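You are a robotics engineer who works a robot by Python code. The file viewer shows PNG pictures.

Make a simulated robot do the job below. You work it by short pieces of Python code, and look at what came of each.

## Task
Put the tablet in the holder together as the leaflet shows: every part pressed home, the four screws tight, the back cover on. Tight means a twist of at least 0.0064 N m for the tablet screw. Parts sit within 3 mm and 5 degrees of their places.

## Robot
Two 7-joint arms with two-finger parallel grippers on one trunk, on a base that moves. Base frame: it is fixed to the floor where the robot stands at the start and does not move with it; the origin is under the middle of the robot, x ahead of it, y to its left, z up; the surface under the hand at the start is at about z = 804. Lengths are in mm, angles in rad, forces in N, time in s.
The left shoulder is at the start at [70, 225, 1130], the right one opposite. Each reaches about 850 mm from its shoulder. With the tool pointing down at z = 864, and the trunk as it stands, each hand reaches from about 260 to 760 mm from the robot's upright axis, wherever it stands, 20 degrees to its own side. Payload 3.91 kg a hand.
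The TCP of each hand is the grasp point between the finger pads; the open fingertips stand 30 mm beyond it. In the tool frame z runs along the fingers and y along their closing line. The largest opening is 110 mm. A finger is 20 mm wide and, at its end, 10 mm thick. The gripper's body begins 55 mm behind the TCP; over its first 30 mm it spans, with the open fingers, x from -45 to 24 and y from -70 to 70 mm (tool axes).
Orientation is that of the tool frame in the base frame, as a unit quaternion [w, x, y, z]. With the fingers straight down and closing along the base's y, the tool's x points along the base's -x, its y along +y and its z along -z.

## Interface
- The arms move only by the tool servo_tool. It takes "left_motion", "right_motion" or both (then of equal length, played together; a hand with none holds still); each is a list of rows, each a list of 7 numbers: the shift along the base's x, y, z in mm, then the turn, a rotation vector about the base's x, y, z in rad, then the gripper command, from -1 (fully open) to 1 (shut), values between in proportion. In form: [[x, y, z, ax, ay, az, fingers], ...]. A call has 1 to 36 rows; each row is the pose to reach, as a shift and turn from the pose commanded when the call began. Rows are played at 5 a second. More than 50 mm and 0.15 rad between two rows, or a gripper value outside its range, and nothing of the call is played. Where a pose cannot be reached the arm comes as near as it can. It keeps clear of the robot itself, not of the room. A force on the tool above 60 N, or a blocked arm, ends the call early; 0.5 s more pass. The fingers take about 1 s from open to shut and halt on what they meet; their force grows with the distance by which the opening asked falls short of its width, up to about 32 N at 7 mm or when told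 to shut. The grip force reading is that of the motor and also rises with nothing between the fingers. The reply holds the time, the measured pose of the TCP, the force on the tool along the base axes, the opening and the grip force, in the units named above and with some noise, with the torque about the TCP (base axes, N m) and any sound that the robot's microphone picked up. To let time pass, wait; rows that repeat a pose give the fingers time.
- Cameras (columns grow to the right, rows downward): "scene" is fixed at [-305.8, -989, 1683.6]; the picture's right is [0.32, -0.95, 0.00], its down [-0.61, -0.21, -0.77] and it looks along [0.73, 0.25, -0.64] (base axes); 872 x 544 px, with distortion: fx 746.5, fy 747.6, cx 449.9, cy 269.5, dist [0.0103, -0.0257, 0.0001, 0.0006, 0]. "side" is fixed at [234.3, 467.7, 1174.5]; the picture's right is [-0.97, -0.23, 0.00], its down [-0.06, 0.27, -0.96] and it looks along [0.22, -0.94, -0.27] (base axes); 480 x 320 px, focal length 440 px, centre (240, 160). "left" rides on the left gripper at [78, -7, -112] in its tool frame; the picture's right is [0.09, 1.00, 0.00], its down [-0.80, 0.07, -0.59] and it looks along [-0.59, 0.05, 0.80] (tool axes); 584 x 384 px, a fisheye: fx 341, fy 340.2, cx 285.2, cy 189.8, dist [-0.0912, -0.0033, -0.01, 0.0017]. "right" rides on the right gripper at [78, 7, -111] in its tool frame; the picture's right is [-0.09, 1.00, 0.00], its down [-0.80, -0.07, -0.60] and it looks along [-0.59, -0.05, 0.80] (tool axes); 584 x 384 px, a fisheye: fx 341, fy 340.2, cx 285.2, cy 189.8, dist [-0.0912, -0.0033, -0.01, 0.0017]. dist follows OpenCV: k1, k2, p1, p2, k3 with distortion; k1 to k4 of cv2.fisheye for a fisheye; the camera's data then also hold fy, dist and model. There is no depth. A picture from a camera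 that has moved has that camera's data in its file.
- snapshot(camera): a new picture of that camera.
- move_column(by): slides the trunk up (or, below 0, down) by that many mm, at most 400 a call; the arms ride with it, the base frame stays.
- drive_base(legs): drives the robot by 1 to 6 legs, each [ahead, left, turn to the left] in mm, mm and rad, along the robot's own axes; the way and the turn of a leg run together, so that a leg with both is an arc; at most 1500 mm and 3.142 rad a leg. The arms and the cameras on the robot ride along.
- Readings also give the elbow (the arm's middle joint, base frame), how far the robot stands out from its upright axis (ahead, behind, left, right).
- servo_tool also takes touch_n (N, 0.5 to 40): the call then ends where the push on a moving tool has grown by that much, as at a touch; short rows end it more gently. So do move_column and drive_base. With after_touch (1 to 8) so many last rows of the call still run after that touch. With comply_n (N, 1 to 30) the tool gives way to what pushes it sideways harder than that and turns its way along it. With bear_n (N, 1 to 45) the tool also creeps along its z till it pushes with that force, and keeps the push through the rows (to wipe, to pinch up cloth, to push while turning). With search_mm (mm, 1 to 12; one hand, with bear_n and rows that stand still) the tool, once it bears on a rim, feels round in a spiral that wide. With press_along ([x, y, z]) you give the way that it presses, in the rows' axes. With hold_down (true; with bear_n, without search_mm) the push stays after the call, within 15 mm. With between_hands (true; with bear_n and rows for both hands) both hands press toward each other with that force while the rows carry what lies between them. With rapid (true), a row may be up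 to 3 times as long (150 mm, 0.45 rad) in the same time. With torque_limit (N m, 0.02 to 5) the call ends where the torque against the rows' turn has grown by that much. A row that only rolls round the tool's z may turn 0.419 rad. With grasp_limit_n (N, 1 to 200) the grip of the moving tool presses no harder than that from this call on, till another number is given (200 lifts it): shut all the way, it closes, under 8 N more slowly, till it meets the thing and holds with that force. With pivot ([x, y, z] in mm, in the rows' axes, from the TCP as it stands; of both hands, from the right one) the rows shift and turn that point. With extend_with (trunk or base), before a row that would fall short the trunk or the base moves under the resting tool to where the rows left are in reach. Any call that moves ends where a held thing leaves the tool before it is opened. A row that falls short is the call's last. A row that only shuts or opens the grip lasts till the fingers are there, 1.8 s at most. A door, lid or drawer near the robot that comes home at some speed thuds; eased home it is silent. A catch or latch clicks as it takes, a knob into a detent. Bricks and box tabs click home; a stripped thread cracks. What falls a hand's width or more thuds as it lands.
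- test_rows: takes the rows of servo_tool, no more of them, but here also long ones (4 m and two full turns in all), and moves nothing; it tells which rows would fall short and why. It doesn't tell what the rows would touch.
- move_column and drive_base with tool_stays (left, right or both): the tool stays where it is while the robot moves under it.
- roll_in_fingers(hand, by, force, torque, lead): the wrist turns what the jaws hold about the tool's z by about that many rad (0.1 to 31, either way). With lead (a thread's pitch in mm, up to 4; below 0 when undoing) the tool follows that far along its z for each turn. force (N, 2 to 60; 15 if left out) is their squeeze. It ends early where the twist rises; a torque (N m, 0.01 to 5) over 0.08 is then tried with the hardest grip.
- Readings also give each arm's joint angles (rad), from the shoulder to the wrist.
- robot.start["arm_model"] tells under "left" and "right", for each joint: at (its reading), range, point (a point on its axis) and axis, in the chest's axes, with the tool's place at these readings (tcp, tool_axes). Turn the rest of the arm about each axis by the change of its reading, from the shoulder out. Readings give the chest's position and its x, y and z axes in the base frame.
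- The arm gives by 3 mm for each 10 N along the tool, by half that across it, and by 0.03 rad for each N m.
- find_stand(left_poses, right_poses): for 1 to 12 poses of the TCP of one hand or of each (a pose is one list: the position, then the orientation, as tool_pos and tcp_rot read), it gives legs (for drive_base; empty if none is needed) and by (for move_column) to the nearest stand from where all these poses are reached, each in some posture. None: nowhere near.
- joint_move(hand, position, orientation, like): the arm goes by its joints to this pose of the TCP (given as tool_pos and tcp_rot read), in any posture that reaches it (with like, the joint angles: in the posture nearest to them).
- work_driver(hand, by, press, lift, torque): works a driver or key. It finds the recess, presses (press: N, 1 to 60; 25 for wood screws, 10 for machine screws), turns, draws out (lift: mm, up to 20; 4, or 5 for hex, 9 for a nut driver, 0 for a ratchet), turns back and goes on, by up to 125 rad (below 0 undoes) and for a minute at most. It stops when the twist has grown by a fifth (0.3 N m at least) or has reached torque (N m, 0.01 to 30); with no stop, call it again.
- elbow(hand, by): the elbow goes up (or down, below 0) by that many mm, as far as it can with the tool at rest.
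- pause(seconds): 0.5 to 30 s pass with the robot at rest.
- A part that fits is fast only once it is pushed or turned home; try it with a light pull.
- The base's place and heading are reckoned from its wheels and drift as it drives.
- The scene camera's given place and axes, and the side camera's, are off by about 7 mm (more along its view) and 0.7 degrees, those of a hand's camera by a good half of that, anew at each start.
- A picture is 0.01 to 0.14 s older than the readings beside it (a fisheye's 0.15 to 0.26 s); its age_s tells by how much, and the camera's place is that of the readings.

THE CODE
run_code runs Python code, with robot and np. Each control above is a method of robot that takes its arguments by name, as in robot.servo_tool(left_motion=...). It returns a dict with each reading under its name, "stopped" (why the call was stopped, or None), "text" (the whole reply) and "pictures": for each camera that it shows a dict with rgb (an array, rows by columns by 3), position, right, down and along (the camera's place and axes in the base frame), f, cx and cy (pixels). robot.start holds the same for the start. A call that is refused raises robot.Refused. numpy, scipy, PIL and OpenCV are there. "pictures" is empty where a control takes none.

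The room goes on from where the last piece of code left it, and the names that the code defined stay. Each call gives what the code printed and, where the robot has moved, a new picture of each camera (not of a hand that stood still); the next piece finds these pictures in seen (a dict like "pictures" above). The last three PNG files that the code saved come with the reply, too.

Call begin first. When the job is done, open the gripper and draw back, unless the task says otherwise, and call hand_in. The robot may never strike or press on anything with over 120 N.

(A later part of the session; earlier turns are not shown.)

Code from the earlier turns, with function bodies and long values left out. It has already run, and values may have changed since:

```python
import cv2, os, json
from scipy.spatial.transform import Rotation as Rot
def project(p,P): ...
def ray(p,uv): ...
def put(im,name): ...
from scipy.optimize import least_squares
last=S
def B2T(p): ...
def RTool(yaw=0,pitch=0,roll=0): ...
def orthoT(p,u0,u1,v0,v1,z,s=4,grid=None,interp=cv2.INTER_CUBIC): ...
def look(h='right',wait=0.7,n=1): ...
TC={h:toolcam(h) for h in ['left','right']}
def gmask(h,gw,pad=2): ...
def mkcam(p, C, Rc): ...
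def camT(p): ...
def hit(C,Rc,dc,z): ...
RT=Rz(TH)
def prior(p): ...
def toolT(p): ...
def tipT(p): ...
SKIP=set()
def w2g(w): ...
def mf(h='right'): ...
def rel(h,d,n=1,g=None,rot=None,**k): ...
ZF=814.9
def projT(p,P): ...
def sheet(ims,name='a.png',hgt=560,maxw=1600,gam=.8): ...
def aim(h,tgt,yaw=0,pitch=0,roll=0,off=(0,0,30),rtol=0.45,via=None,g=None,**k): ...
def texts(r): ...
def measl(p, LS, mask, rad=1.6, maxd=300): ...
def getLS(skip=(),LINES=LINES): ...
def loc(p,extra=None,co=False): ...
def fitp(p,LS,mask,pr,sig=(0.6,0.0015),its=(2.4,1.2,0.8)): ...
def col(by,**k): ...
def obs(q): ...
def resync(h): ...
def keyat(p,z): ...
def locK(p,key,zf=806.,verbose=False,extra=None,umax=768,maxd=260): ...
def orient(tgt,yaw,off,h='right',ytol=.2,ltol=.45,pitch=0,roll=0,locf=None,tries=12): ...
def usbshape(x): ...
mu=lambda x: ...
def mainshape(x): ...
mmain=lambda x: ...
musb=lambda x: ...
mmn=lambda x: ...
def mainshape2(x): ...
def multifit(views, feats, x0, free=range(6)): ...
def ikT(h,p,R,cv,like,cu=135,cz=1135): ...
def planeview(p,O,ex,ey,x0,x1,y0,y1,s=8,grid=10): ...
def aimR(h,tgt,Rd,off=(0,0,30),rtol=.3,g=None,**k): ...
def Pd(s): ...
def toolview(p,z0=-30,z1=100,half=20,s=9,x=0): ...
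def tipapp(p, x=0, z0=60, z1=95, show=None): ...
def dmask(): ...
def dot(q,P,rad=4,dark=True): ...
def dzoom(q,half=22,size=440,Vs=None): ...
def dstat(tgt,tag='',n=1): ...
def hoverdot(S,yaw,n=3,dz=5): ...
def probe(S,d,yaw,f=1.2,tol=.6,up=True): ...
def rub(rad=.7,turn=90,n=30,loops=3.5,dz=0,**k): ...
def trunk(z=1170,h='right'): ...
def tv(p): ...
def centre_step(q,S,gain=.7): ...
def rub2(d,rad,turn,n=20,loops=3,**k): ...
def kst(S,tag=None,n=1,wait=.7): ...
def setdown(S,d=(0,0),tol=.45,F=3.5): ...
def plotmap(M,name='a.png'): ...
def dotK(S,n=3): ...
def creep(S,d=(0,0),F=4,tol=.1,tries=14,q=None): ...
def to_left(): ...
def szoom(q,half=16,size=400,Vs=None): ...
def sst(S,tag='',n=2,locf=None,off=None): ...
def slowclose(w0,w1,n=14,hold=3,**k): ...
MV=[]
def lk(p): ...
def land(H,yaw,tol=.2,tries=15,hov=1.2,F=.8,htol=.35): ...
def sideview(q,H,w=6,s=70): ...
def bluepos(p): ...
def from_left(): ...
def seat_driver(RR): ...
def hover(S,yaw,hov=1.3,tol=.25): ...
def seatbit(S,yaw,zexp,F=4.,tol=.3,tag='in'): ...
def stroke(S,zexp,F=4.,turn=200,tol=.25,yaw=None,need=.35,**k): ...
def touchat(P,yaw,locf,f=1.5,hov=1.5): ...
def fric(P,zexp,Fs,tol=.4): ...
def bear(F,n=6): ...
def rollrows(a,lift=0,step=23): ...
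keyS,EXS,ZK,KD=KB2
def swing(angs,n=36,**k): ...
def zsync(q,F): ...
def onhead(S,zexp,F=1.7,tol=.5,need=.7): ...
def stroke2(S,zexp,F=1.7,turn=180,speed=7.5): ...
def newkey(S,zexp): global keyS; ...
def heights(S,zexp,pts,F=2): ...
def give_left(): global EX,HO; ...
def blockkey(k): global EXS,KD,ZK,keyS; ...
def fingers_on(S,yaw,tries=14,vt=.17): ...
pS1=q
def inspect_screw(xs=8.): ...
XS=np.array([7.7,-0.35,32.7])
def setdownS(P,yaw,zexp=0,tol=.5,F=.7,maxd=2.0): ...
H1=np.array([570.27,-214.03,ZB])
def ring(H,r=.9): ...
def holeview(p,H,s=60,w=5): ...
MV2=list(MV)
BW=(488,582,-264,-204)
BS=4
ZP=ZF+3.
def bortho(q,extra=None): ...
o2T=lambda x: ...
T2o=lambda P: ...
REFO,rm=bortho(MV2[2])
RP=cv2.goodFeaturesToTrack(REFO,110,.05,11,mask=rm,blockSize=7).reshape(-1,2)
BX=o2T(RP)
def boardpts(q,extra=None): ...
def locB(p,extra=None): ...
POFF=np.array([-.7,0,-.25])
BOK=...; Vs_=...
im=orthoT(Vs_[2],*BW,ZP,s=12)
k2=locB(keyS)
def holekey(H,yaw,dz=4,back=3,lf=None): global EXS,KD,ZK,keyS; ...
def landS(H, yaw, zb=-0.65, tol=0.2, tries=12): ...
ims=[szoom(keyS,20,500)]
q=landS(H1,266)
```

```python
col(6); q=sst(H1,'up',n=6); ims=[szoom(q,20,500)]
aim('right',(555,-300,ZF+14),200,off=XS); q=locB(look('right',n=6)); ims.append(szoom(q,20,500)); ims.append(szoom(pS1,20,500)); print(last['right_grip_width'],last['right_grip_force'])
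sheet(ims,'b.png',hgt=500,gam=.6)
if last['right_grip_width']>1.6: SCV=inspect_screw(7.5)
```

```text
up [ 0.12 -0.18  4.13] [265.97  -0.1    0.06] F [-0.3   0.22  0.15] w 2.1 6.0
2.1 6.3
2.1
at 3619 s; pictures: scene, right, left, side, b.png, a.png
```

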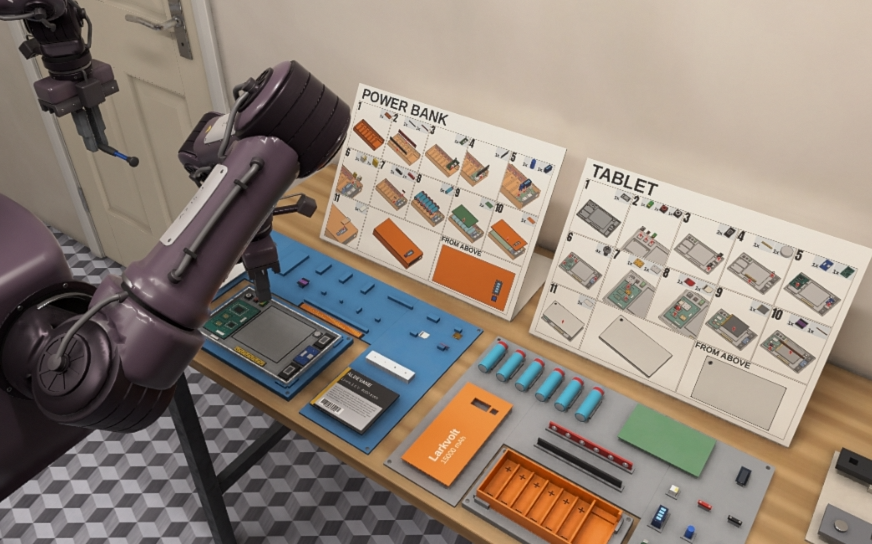

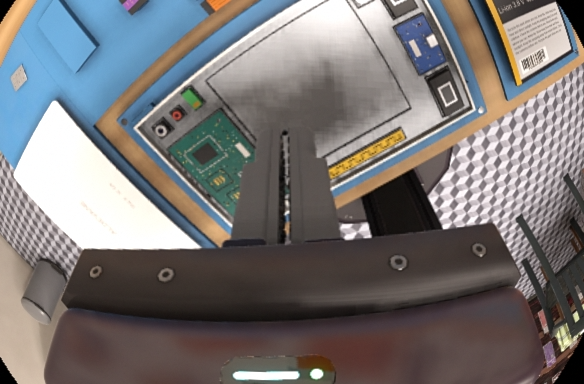

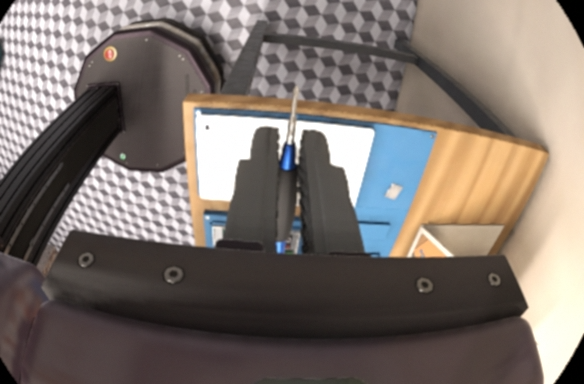

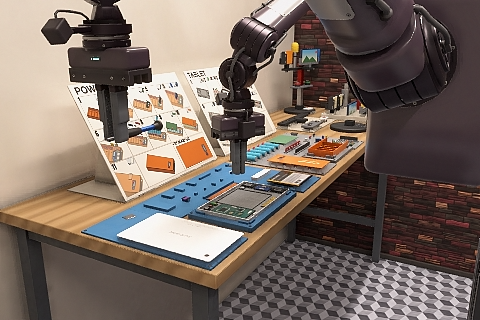

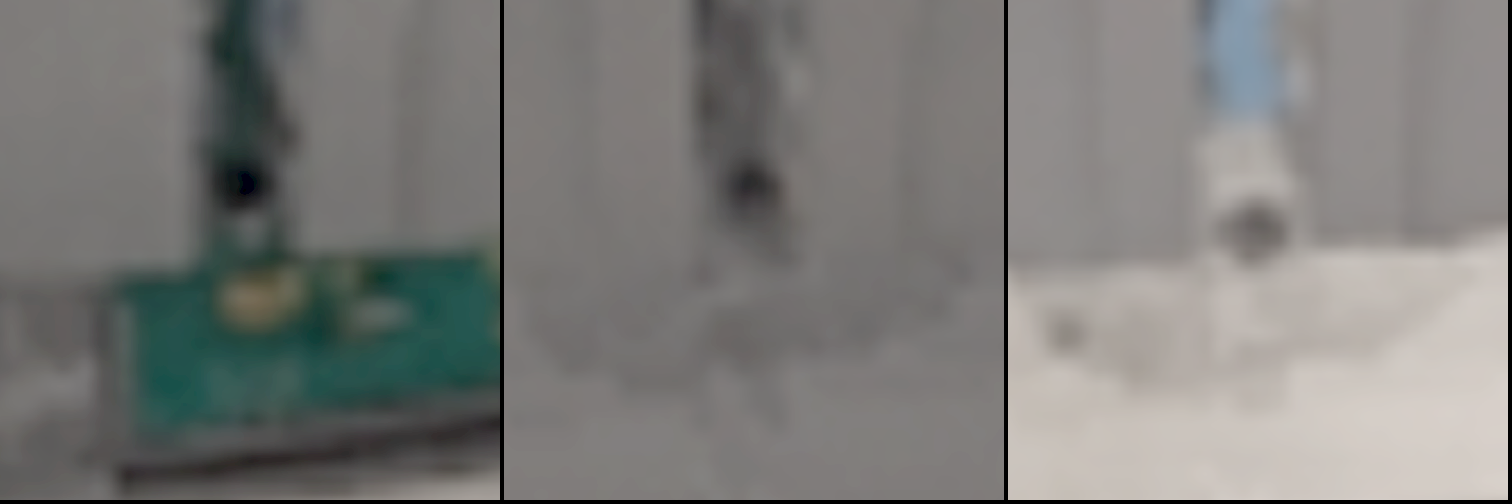

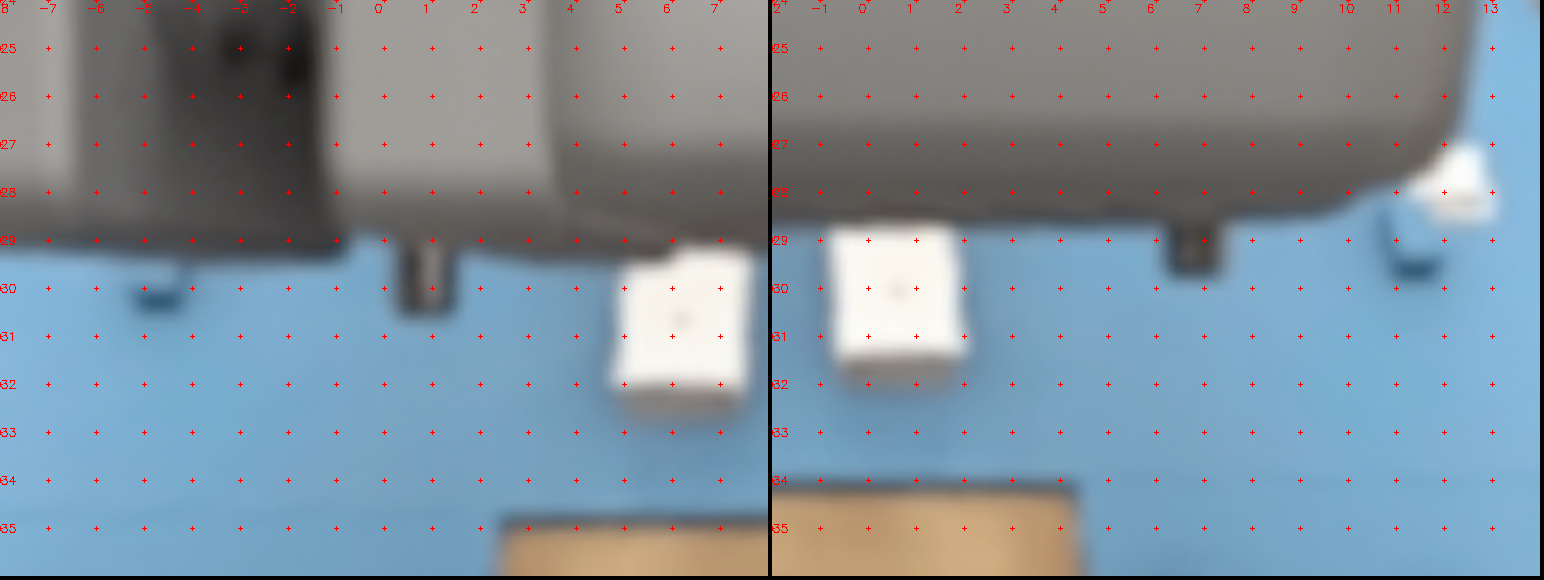

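```python
XS=np.array([7.1,-0.3,31.2]); ZB=ZF+2.8; H1=np.array([570.27,-214.03,ZB])
def blob(p,z=None):
    c0=project(TC['right'],[7.2,-.2,30]); g=cv2.GaussianBlur(p['rgb'].astype(np.float32).mean(2),(0,0),.8); x0,y0=int(round(c0[0])),int(round(c0[1]))
    w=g[y0-6:y0+6,x0-2:x0+3]; i,j=np.unravel_index(w.argmin(),w.shape); Y,X=np.mgrid[y0-6+i-2:y0-6+i+3,x0-2+j-2:x0-2+j+3]; ww=np.clip(g[Y,X].min()+.5*(np.median(g[Y,X])-g[Y,X].min())*2-g[Y,X],0,None)
    return c0-np.array([(ww*X).sum(),(ww*Y).sum()])/ww.sum()
def land(H,yaw,zc=0.,tol=.17,tries=15,F=1.,htol=.33):
    for j in range(tries):
        for i in range(14):
            aim('right',H+[0,0,zc+1.4],yaw,off=XS,via=np.array([0,0,1.5])); q=obs(lk(look('right'))); t,R=toolT(q); e=t+R@XS-H
            if np.hypot(*e[:2])<htol and e[2]>max(zc,0)+.4: break
        else: continue
        dz=e[2]-zc+.1; col(-dz)
        for i in range(5):
            q=sst(H,'down',n=1)
            if q['F'][2]>F or np.hypot(*q['err'][:2])>tol*1.8: break
            col(-.4); dz+=.4
        if np.hypot(*q['err'][:2])<tol and q['F'][2]>F: return q
        col(dz+.3)
    raise RuntimeError('not centred')
aim('right',H1+[0,-20,25],230,off=XS); holekey(H1,266); ims=[szoom(keyS,20,500)]; print(blob(keyS))
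q=land(H1,266); q=sst(H1,'there',n=6); print(blob(q)); ims.append(szoom(q,20,500)); sheet(ims,hgt=500,gam=.6)
```

```text
orient 1 [0.   0.35 0.04]
80 [-0.27  1.01 -0.26]
[ 0.04 -2.15]
  down [ 0.16 -0.15 -0.19] [266.06  -0.36   0.  ] F [0.46 0.45 2.14] w 2.2 5.9
  down [ 0.27 -0.1   0.12] [266.07  -0.53   0.01] F [-2.72  1.02  0.32] w 2.3 5.8
  down [ 0.27 -0.1   0.1 ] [266.07  -0.51   0.01] F [-2.48  0.85  0.42] w 2.3 6.0
  down [ 0.29 -0.14 -0.16] [266.05  -0.54   0.19] F [-2.58  0.86  1.21] w 2.3 6.1
  down [0.23 0.48 0.2 ] [266.09   0.1   -0.11] F [-0.58 -0.33  0.52] w 2.3 5.6
  down [0.13 0.29 0.17] [265.73  -0.2    0.36] F [-0.11  0.2   0.28] w 2.3 6.4
  down [-0.16  0.04  0.1 ] [266.29  -0.04   0.39] F [ 0.15 -0.28  0.4 ] w 2.3 6.8
  down [-0.17  0.06  0.12] [266.3   -0.04   0.35] F [-0.36 -0.07 -0.22] w 2.3 6.0
  down [-0.52 -0.12 -0.14] [266.28  -0.03   0.36] F [ 0.94 -0.15  1.66] w 2.3 5.9
  down [-0.07  0.49  0.08] [266.16  -0.01   0.11] F [-0.2   0.03  0.27] w 2.3 6.1
  down [0.27 0.08 0.02] [265.66   0.05   0.05] F [0.25 0.36 0.84] w 2.3 6.2
  down [ 0.15 -0.07 -0.11] [265.65   0.06   0.04] F [-0.54 -0.    1.31] w 1.9 5.9
  there [ 0.15 -0.07 -0.12] [265.66   0.05   0.02] F [-0.41 -1.06  2.26] w 1.9 6.3
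[-0.4  -2.81]
at 3730 s; pictures: scene, right, side, a.png
```

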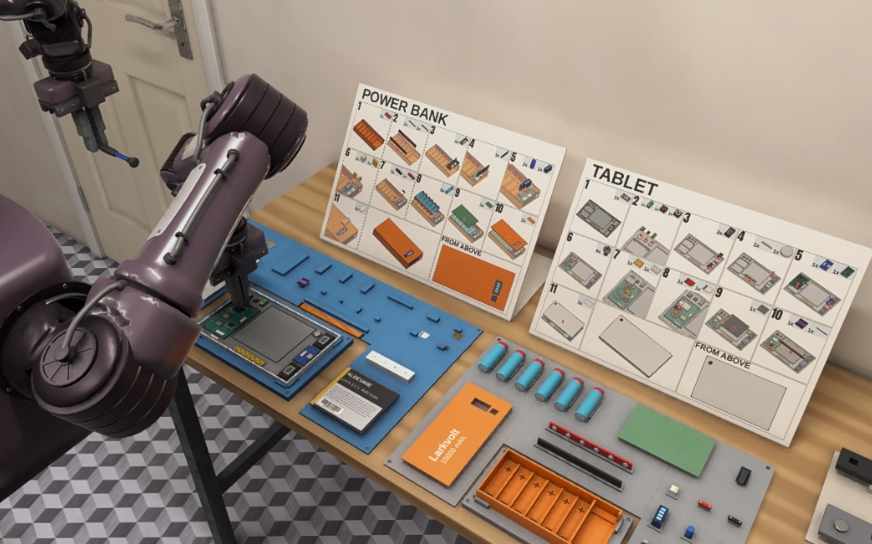

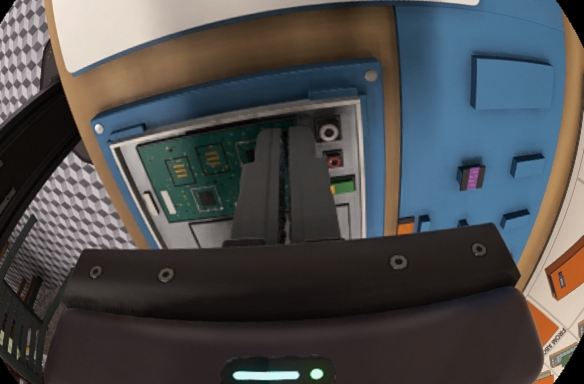

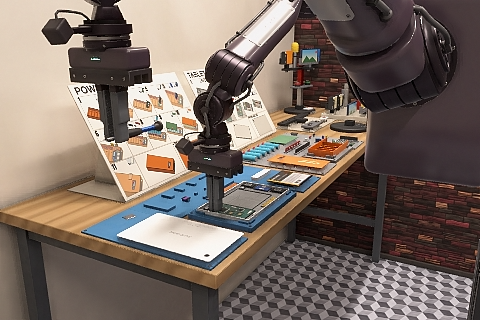

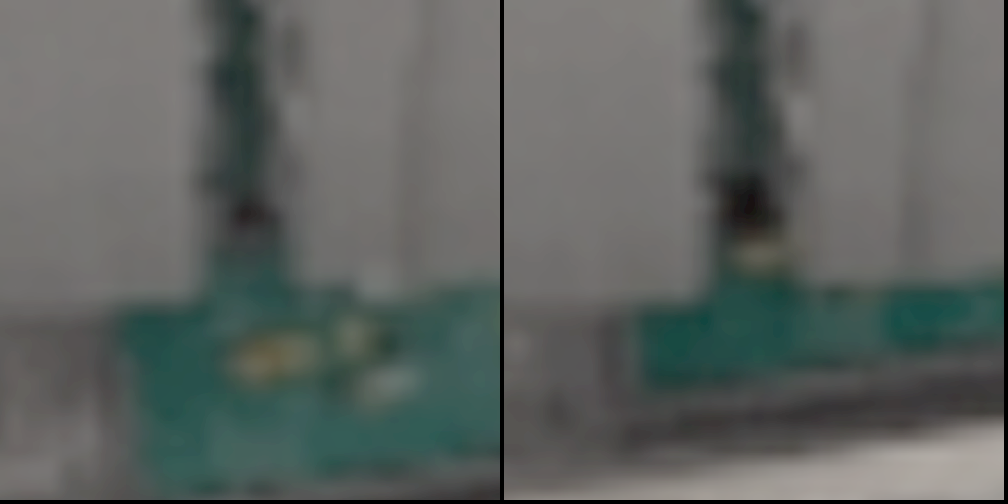

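```python
def sxy(q,H,zh=28.2):
    b=blob(q); x=7.2+(b[1]*.455+(30-zh)*.447)/.894-.25; t,R=toolT(q); return x,t+R@[x,XS[1],XS[2]]-H
def land2(H,yaw,zc=-.12,tol=.3,tries=10,F=1.,htol=.28,zh=28.2):
    global XS
    for j in range(tries):
        xs=[]
        for i in range(25):
            aim('right',H+[0,0,2.4],yaw,off=XS,via=np.array([0,0,1.5])); q=obs(lk(look('right',n=2))); x,_=sxy(q,H,zh); xs.append(x)
            XS=np.array([np.median(xs),XS[1],XS[2]]); t,R=toolT(q); e=t+R@XS-H
            if np.hypot(*e[:2])<htol and e[2]>1 and len(xs)>1: break
        else: continue
        dz=e[2]-zc+.45; col(-dz)
        for i in range(4):
            q=sst(H,'down',n=4); x,e2=sxy(q,H,zh); print('     x',round(XS[0],2),round(x,2),e2)
            if q['F'][2]>F or np.hypot(*q['err'][:2])>tol*1.6: break
            col(-.4); dz+=.4
        if np.hypot(*e2[:2])<tol and q['F'][2]>F: return q
        col(dz+.5)
    raise RuntimeError('not centred')
col(3.5); XS=np.array([6.45,-.3,31.1])
q=land2(H1,266); put(cv2.convertScaleAbs(szoom(q,20,500),alpha=1.6),'a.png')
```

```text
down [0.14 0.04 0.3 ] [266.33  -0.19   1.19] F [-1.17 -0.56  0.35] w 1.9 5.6
     x 6.25 9.32 [0.34 3.11 0.36]
  down [0.16 0.08 0.17] [266.3   -0.19   1.18] F [-0.73 -1.02  1.43] w 1.8 6.0
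     x 6.25 6.05 [ 0.14 -0.12  0.16]
at 3737 s; pictures: scene, side, a.png
```

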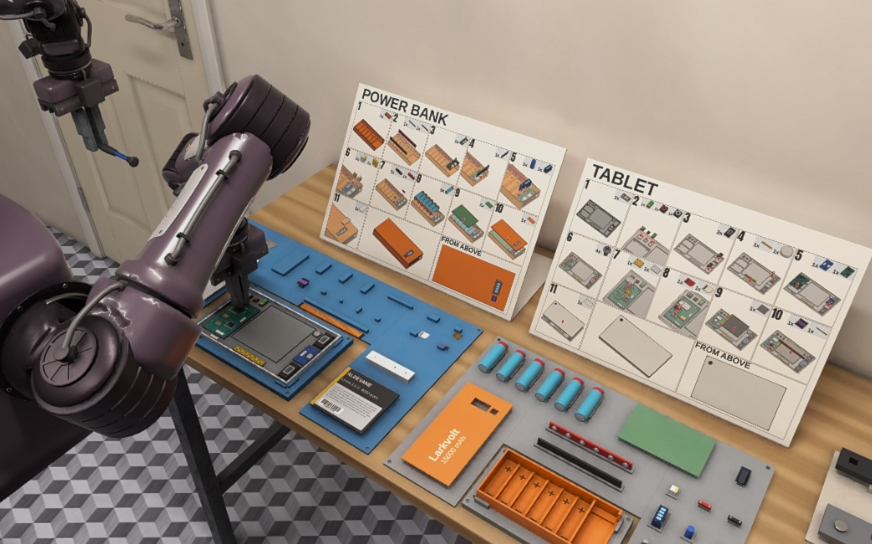

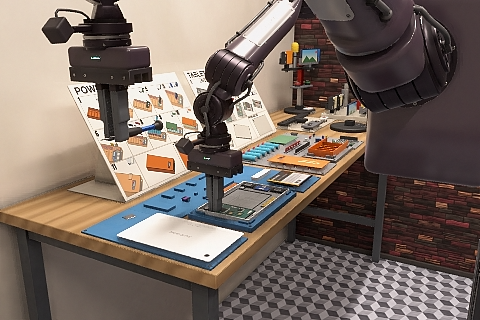

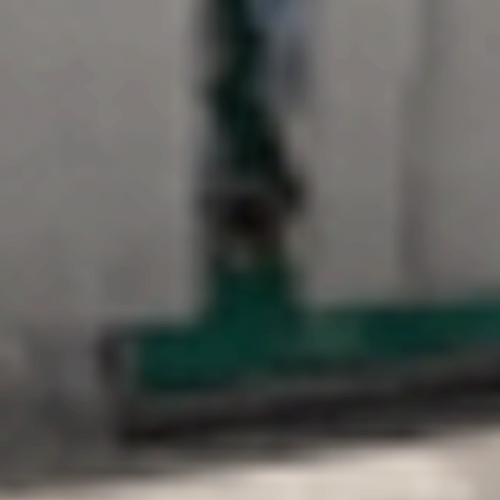

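```python
r=slowclose(1.7,6.5,n=8,hold=2); print(texts(r)); q=sst(H1,'open',n=4); ims=[szoom(q,20,500)]
r=col(7); print(texts(r)); q=sst(H1,'up',n=6); ims.append(szoom(q,20,500))
sheet(ims,'b.png',hgt=500,gam=.6)
def sidelook(Hs,tip,yaw=90):
    rel('right',(0,0,25),n=2); aim('right',(560,-280,880),180,0); aim('right',(560,-280,880),yaw,0,g=-1.)
    aim('right',tip,yaw,48); q=obs(locB(look('right',n=8))); print(camT(q)[0],q['n'])
    sheet([sideview(q,H,w=4,s=60) for H in Hs],hgt=540,gam=.8); aim('right',(560,-300,890),yaw,0,g=w2g(9)); return q
q=sidelook([H1,np.array([570.27,-254.03,ZB])],(565,-165,834))
```

```text
[]
  open [ 1.02  0.13 -0.18] [266.05  -0.3    1.29] F [1.17 0.4  1.85] w 6.2 0.0
[]
  up [ 0.54 -0.03  5.92] [266.33  -0.06   0.76] F [-0.4  -0.01  0.05] w 6.2 0.0
[ 558.52 -320.66  869.97] 127
at 3753 s; pictures: scene, right, left, side, b.png, a.png
```

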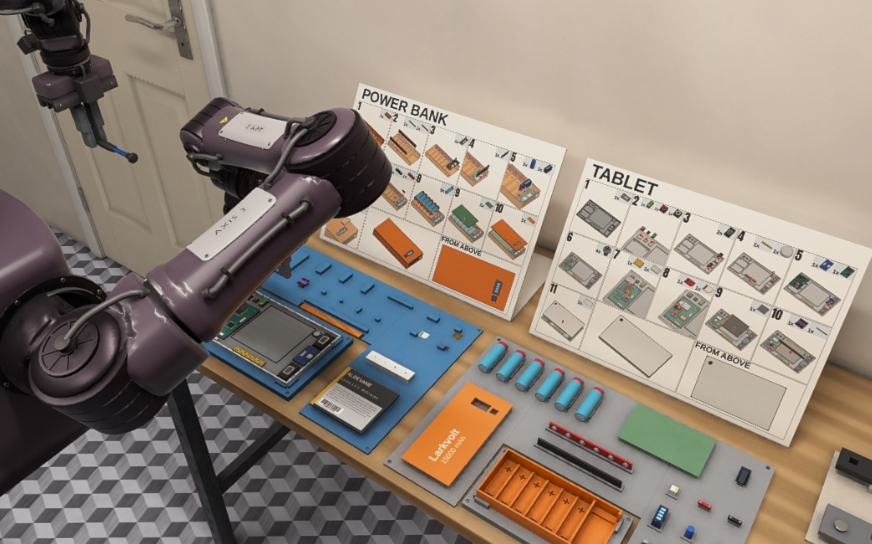

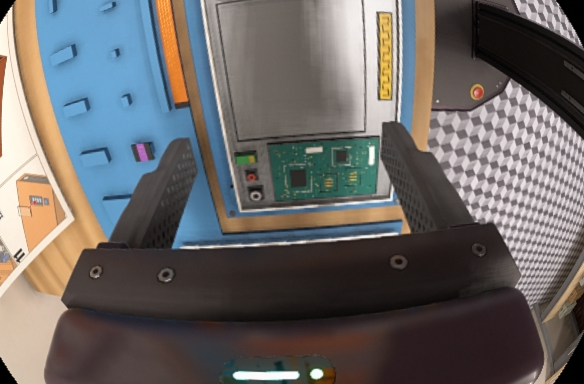

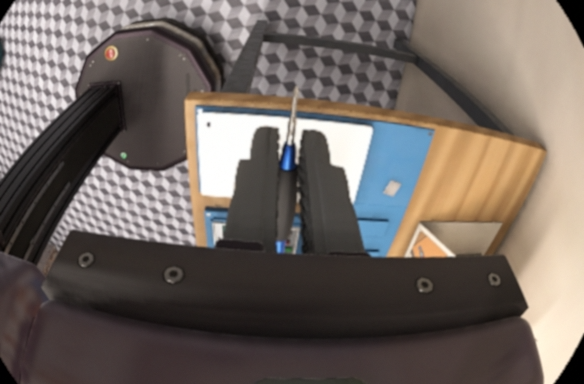

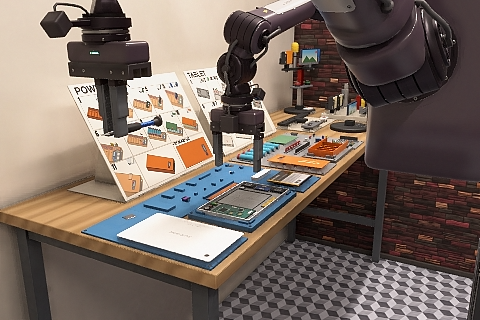

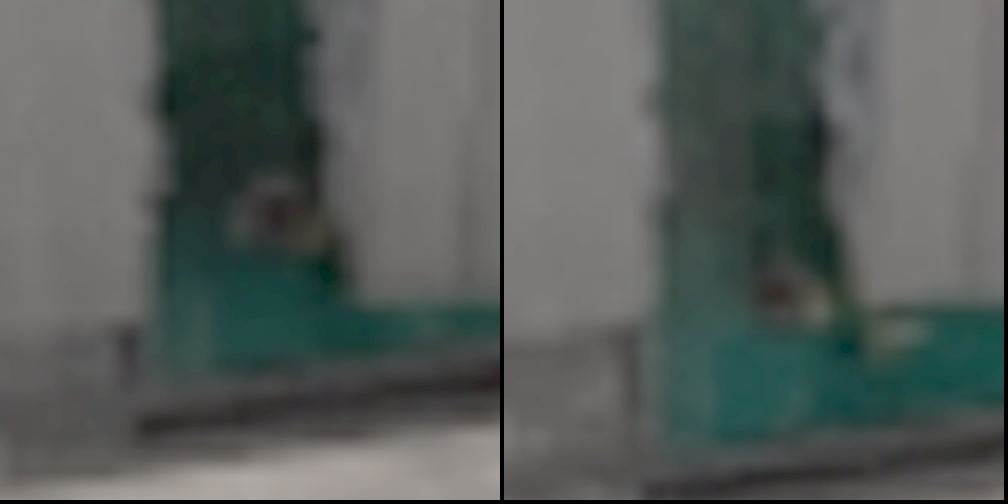

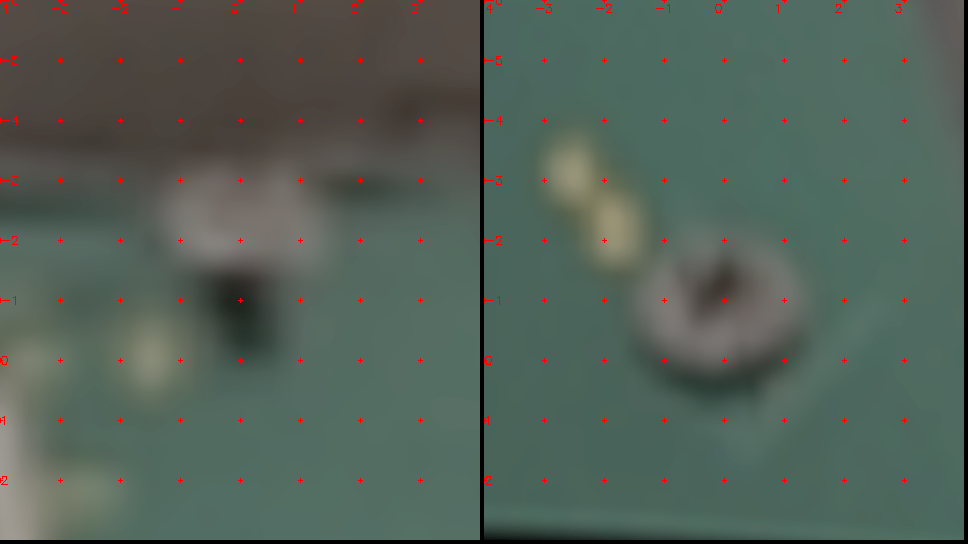

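```python
def pickscrew(k):
    global XS
    XS=np.array([7.2,-0.2,30]); aim('right',(580,-430,880),150,0); trunk(1135)
    Ps=blockkey(k); S=Ps[k].copy(); S[2]=814.
    q=fingers_on(S,180); ims=[szoom(q)]; x0=7.2-q['err'][0]
    r=slowclose(8,1.3,grasp_limit_n=6); print(texts(r)); q=sst(S,'closed',n=3); ims.append(szoom(q)); print('x by geometry',round(x0,2),round(7.2-q['err'][0],2))
    assert last['right_grip_width']>1.55
    r=col(12); q=sst(S,'up',n=3); rel('right',(3,8,0),n=2); q=sst(S,'side',n=6); ims.append(szoom(q)); print(blob(q))
    sheet(ims,'b.png',hgt=400); return q
pS2=pickscrew(2)
```

```text
orient 1 [0.07 0.19 0.08]
[[ 605.53 -522.81  813.6 ]
 [ 605.59 -522.87  813.6 ]
 [ 605.83 -523.03  814.2 ]
 [ 605.85 -523.03  814.2 ]] 55
  down [-0.28 -0.21  1.3 ] [180.07  -0.01   0.04] F [-0.13  0.03  0.08] w 9.9 0.1
  down [-0.75  0.38  0.62] [180.09   0.02   0.01] F [0.04 0.3  0.26] w 9.9 0.0
  down [-0.73  0.34  0.65] [180.09   0.02   0.02] F [ 0.04 -0.34 -0.2 ] w 9.9 0.0
  down [-0.59  0.18  0.24] [180.1    0.01   0.03] F [-0.11  0.02  0.63] w 10.0 0.2
  down [-0.6   0.18  0.23] [180.1    0.02   0.03] F [0.17 0.55 0.79] w 10.0 0.5
  down [-0.6   0.18  0.23] [180.1    0.02   0.03] F [-0.07  0.36  0.75] w 10.0 0.4
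  down [-0.59  0.1   0.23] [180.1    0.02   0.04] F [-0.69  0.4   1.56] w 10.0 0.4
[]
  closed [-1.05  0.17  0.26] [180.32   0.    -0.19] F [ 0.06 -0.27  2.09] w 1.8 7.9
x by geometry 7.79 8.25
  up [-0.78 -0.09 11.37] [180.29  -0.24  -0.12] F [ 0.38 -0.2   0.16] w 1.8 7.9
  side [ 1.81  7.94 10.59] [180.27  -0.18  -0.1 ] F [ 0.15 -0.08 -0.13] w 1.8 8.5
[0.18 1.54]
at 3790 s; pictures: scene, right, left, side, b.png
```

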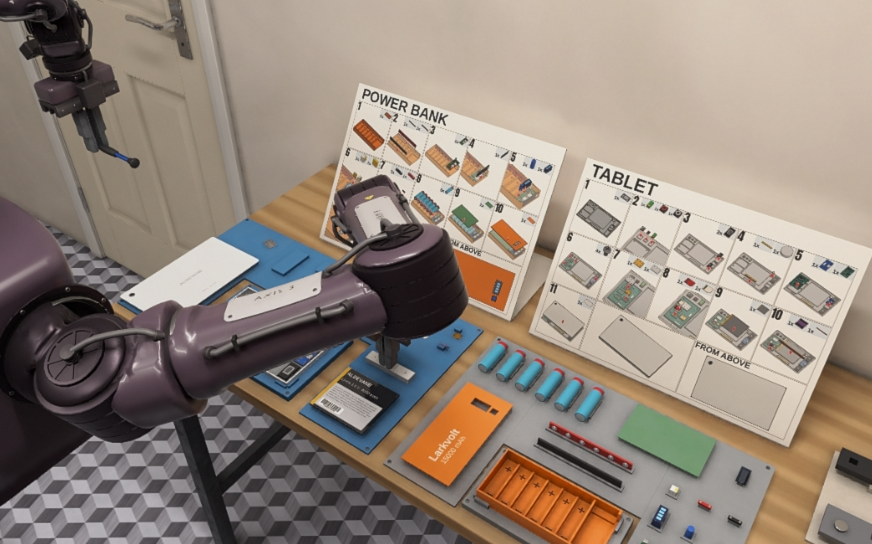

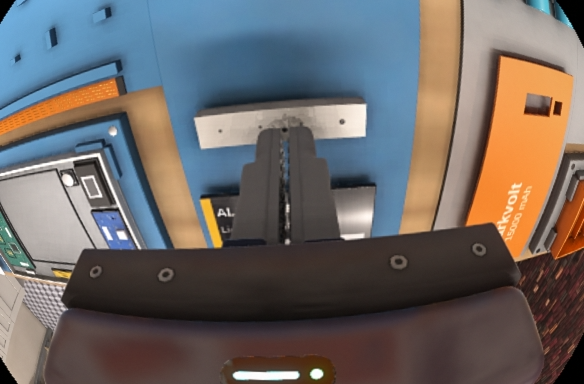

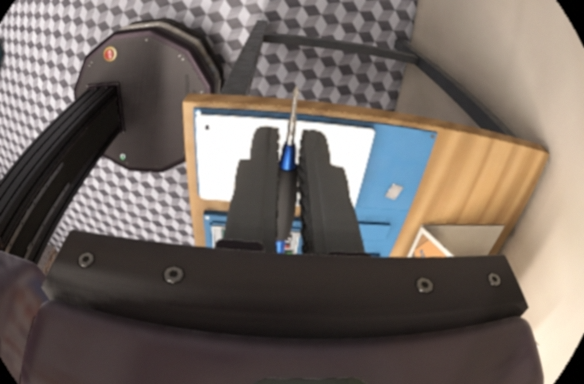

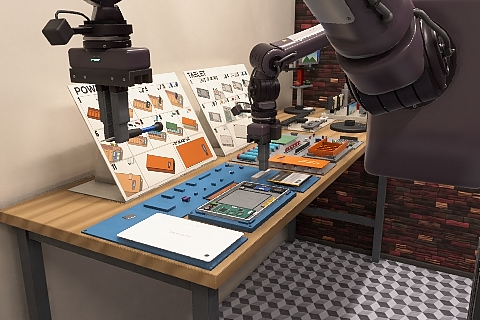

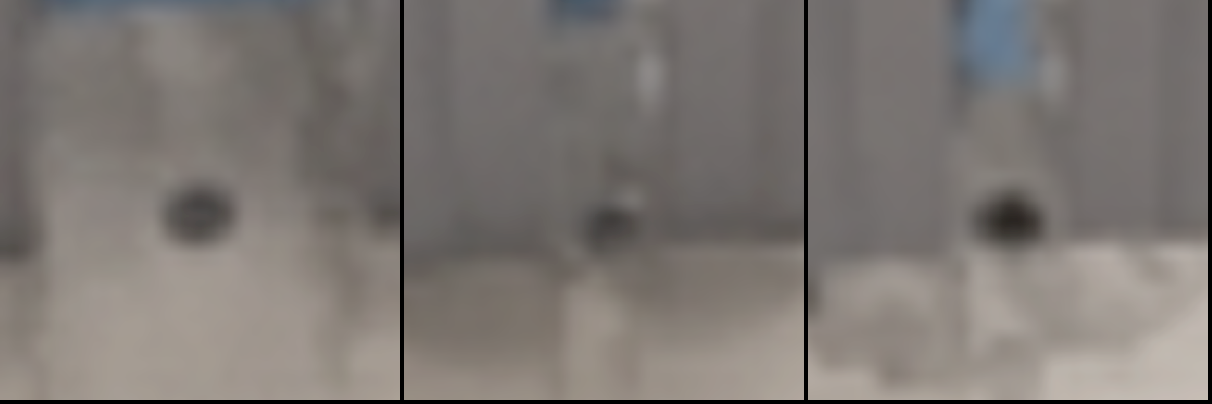

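```python
SCV=inspect_screw(8.)
```

```text
1.8
at 3835 s; pictures: scene, right, side, a.png
```

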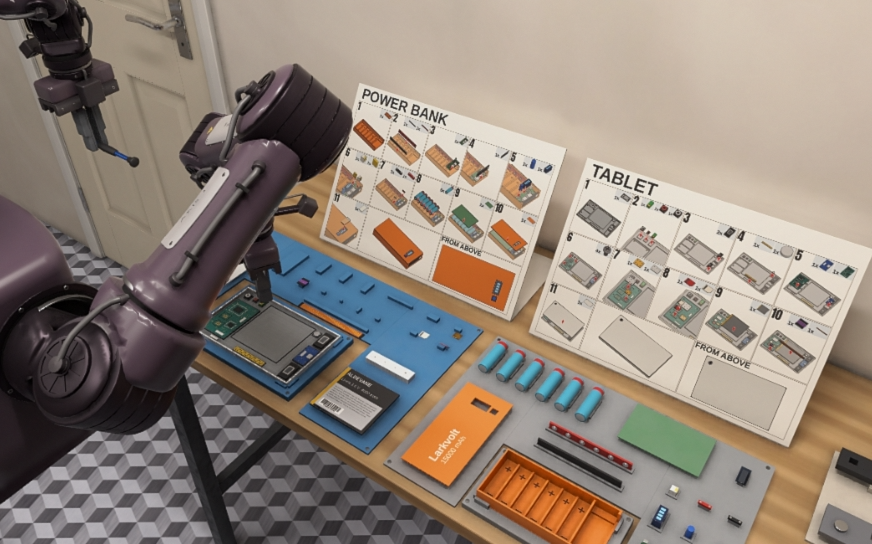

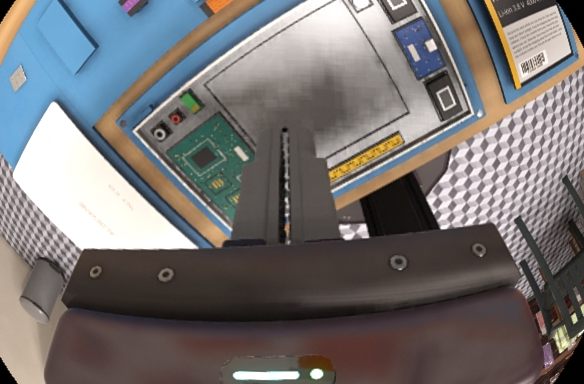

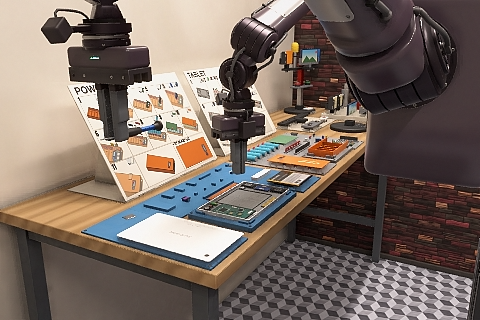

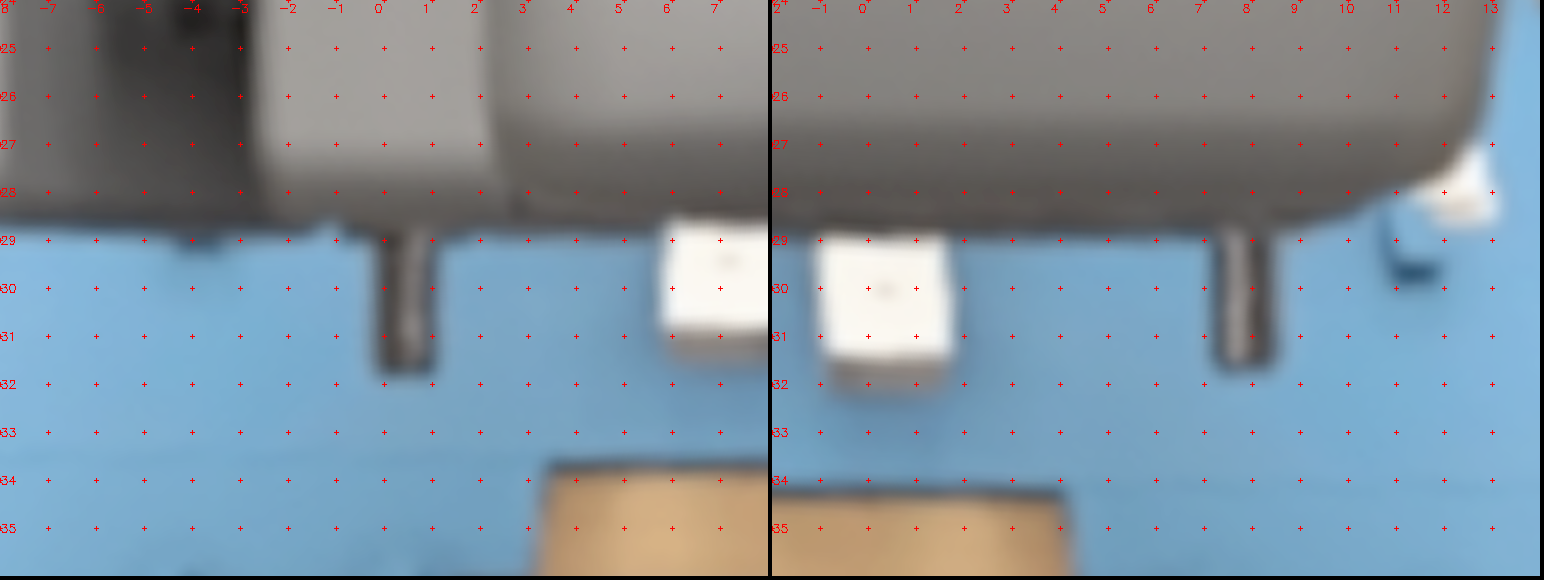

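```python
XS=np.array([7.65,-0.25,32.85]); H3=np.array([513.27,-214.03,ZB])
def dip(H,yaw,zt=-.7,htol=.22):
    for i in range(40):
        aim('right',H+[0,0,2.0],yaw,off=XS,via=np.array([0,0,1.5])); q=obs(lk(look('right'))); t,R=toolT(q); e=t+R@XS-H
        if np.hypot(*e[:2])<htol and e[2]>.7: break
    else: raise RuntimeError('no hover')
    q0=sst(H,'hover',n=6); col(-(q0['err'][2]-zt)); q=sst(H,'down',n=6); print(blob(q0),blob(q),texts(last)); return q0,q
aim('right',H3+[0,-20,25],230,off=XS); holekey(H3,268)
q0,q=dip(H3,268); sheet([szoom(x,20,500) for x in (keyS,q0,q)],hgt=500,gam=.6)
```

```text
orient 3 [ 0.19  0.06 -0.31]
89 [-0.74 -0.57 -0.58]
  hover [-0.04 -0.1   0.99] [267.7   -0.06   0.19] F [-0.16  0.25 -0.06] w 1.8 7.8
  down [-0.13  0.28 -0.66] [267.71  -0.06   0.19] F [-0.08 -0.16 -0.02] w 2.0 8.2
[ 0.33 -0.52] [-0.53 -3.79] []
at 3877 s; pictures: scene, right, side, a.png
```

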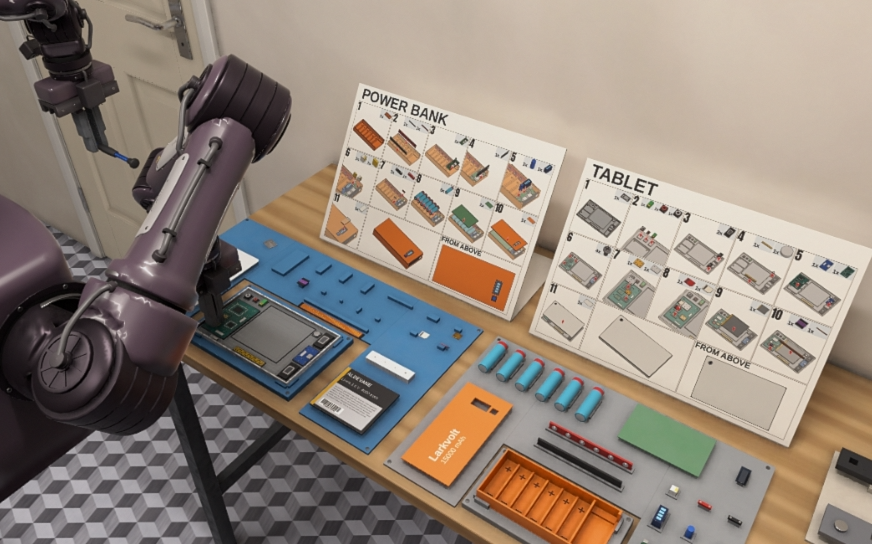

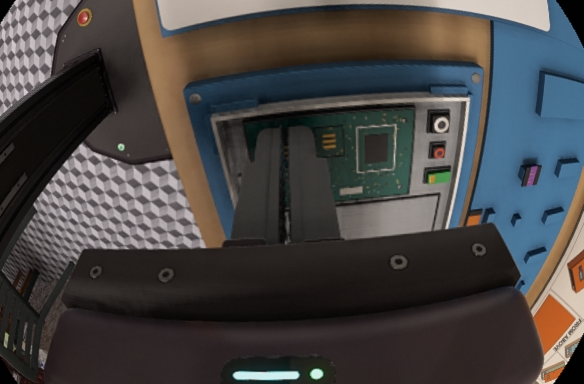

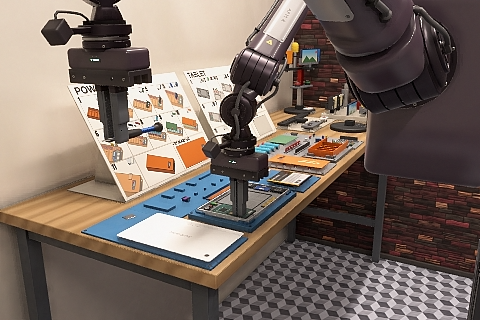

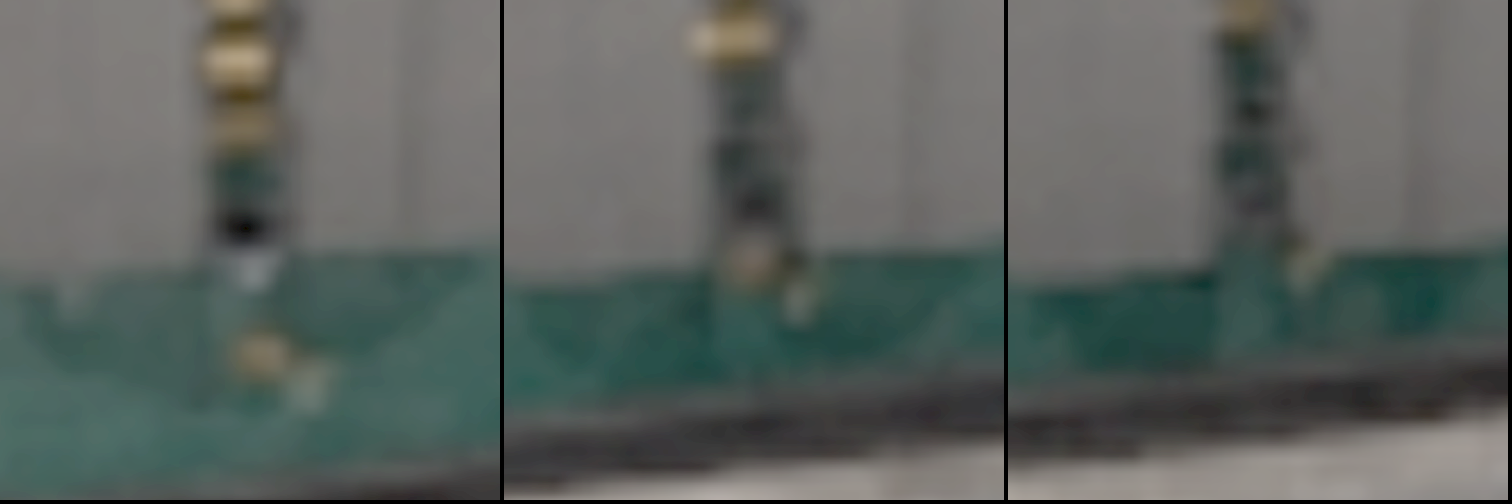

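```python
for d in [.7,-1.3,.6]:
    rel('right',(d,0,0),n=2); q=sst(H3,'nudge %.1f'%d,n=4)
put(cv2.convertScaleAbs(szoom(q,20,500),alpha=1.6),'a.png')
```

```text
STOP stopped in row 2 (right hand): the held thing left the tool; the commanded pose is now the measured one
  nudge 0.7 [0.59 0.19 0.12] [267.71  -0.06   0.2 ] F [0.33 0.21 0.15] w 0.0 24.5
  nudge -1.3 [-0.18 -0.02 -0.36] [267.69  -0.06   0.2 ] F [ 0.53 -0.01  1.48] w 0.0 25.5
  nudge 0.6 [-0.24 -0.05 -0.41] [267.7   -0.06   0.2 ] F [0.77 0.2  1.59] w 0.0 25.2
at 3881 s; pictures: scene, side, a.png
```

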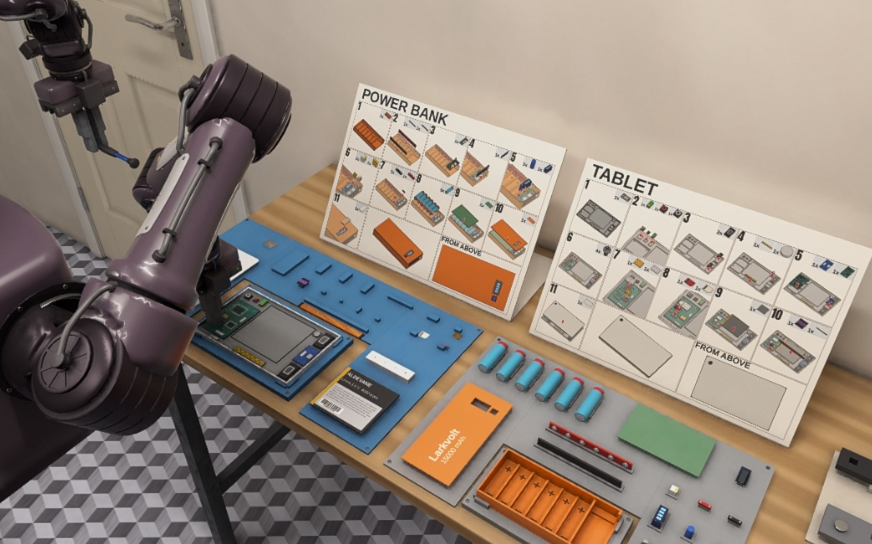

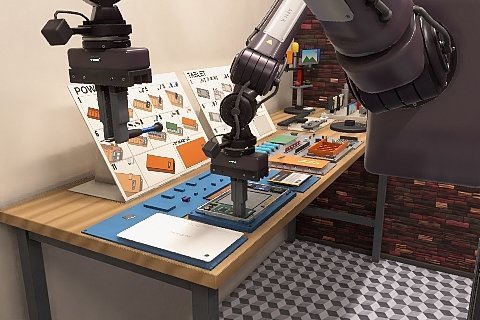

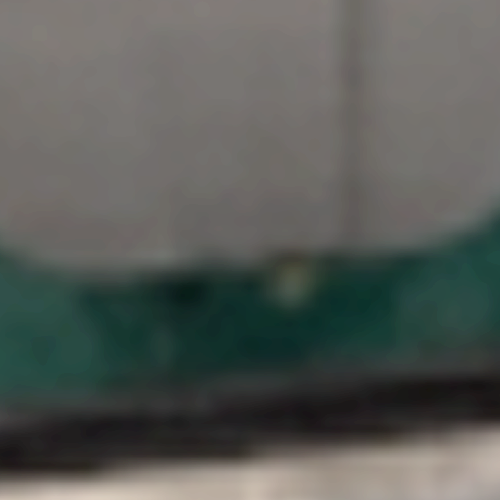

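```python
col(8); resync('right')
q=sidelook([H3,H1],(525,-160,834))
```

```text
[ 519.6  -316.3   870.82] 127
at 3893 s; pictures: scene, right, left, side, a.png
```

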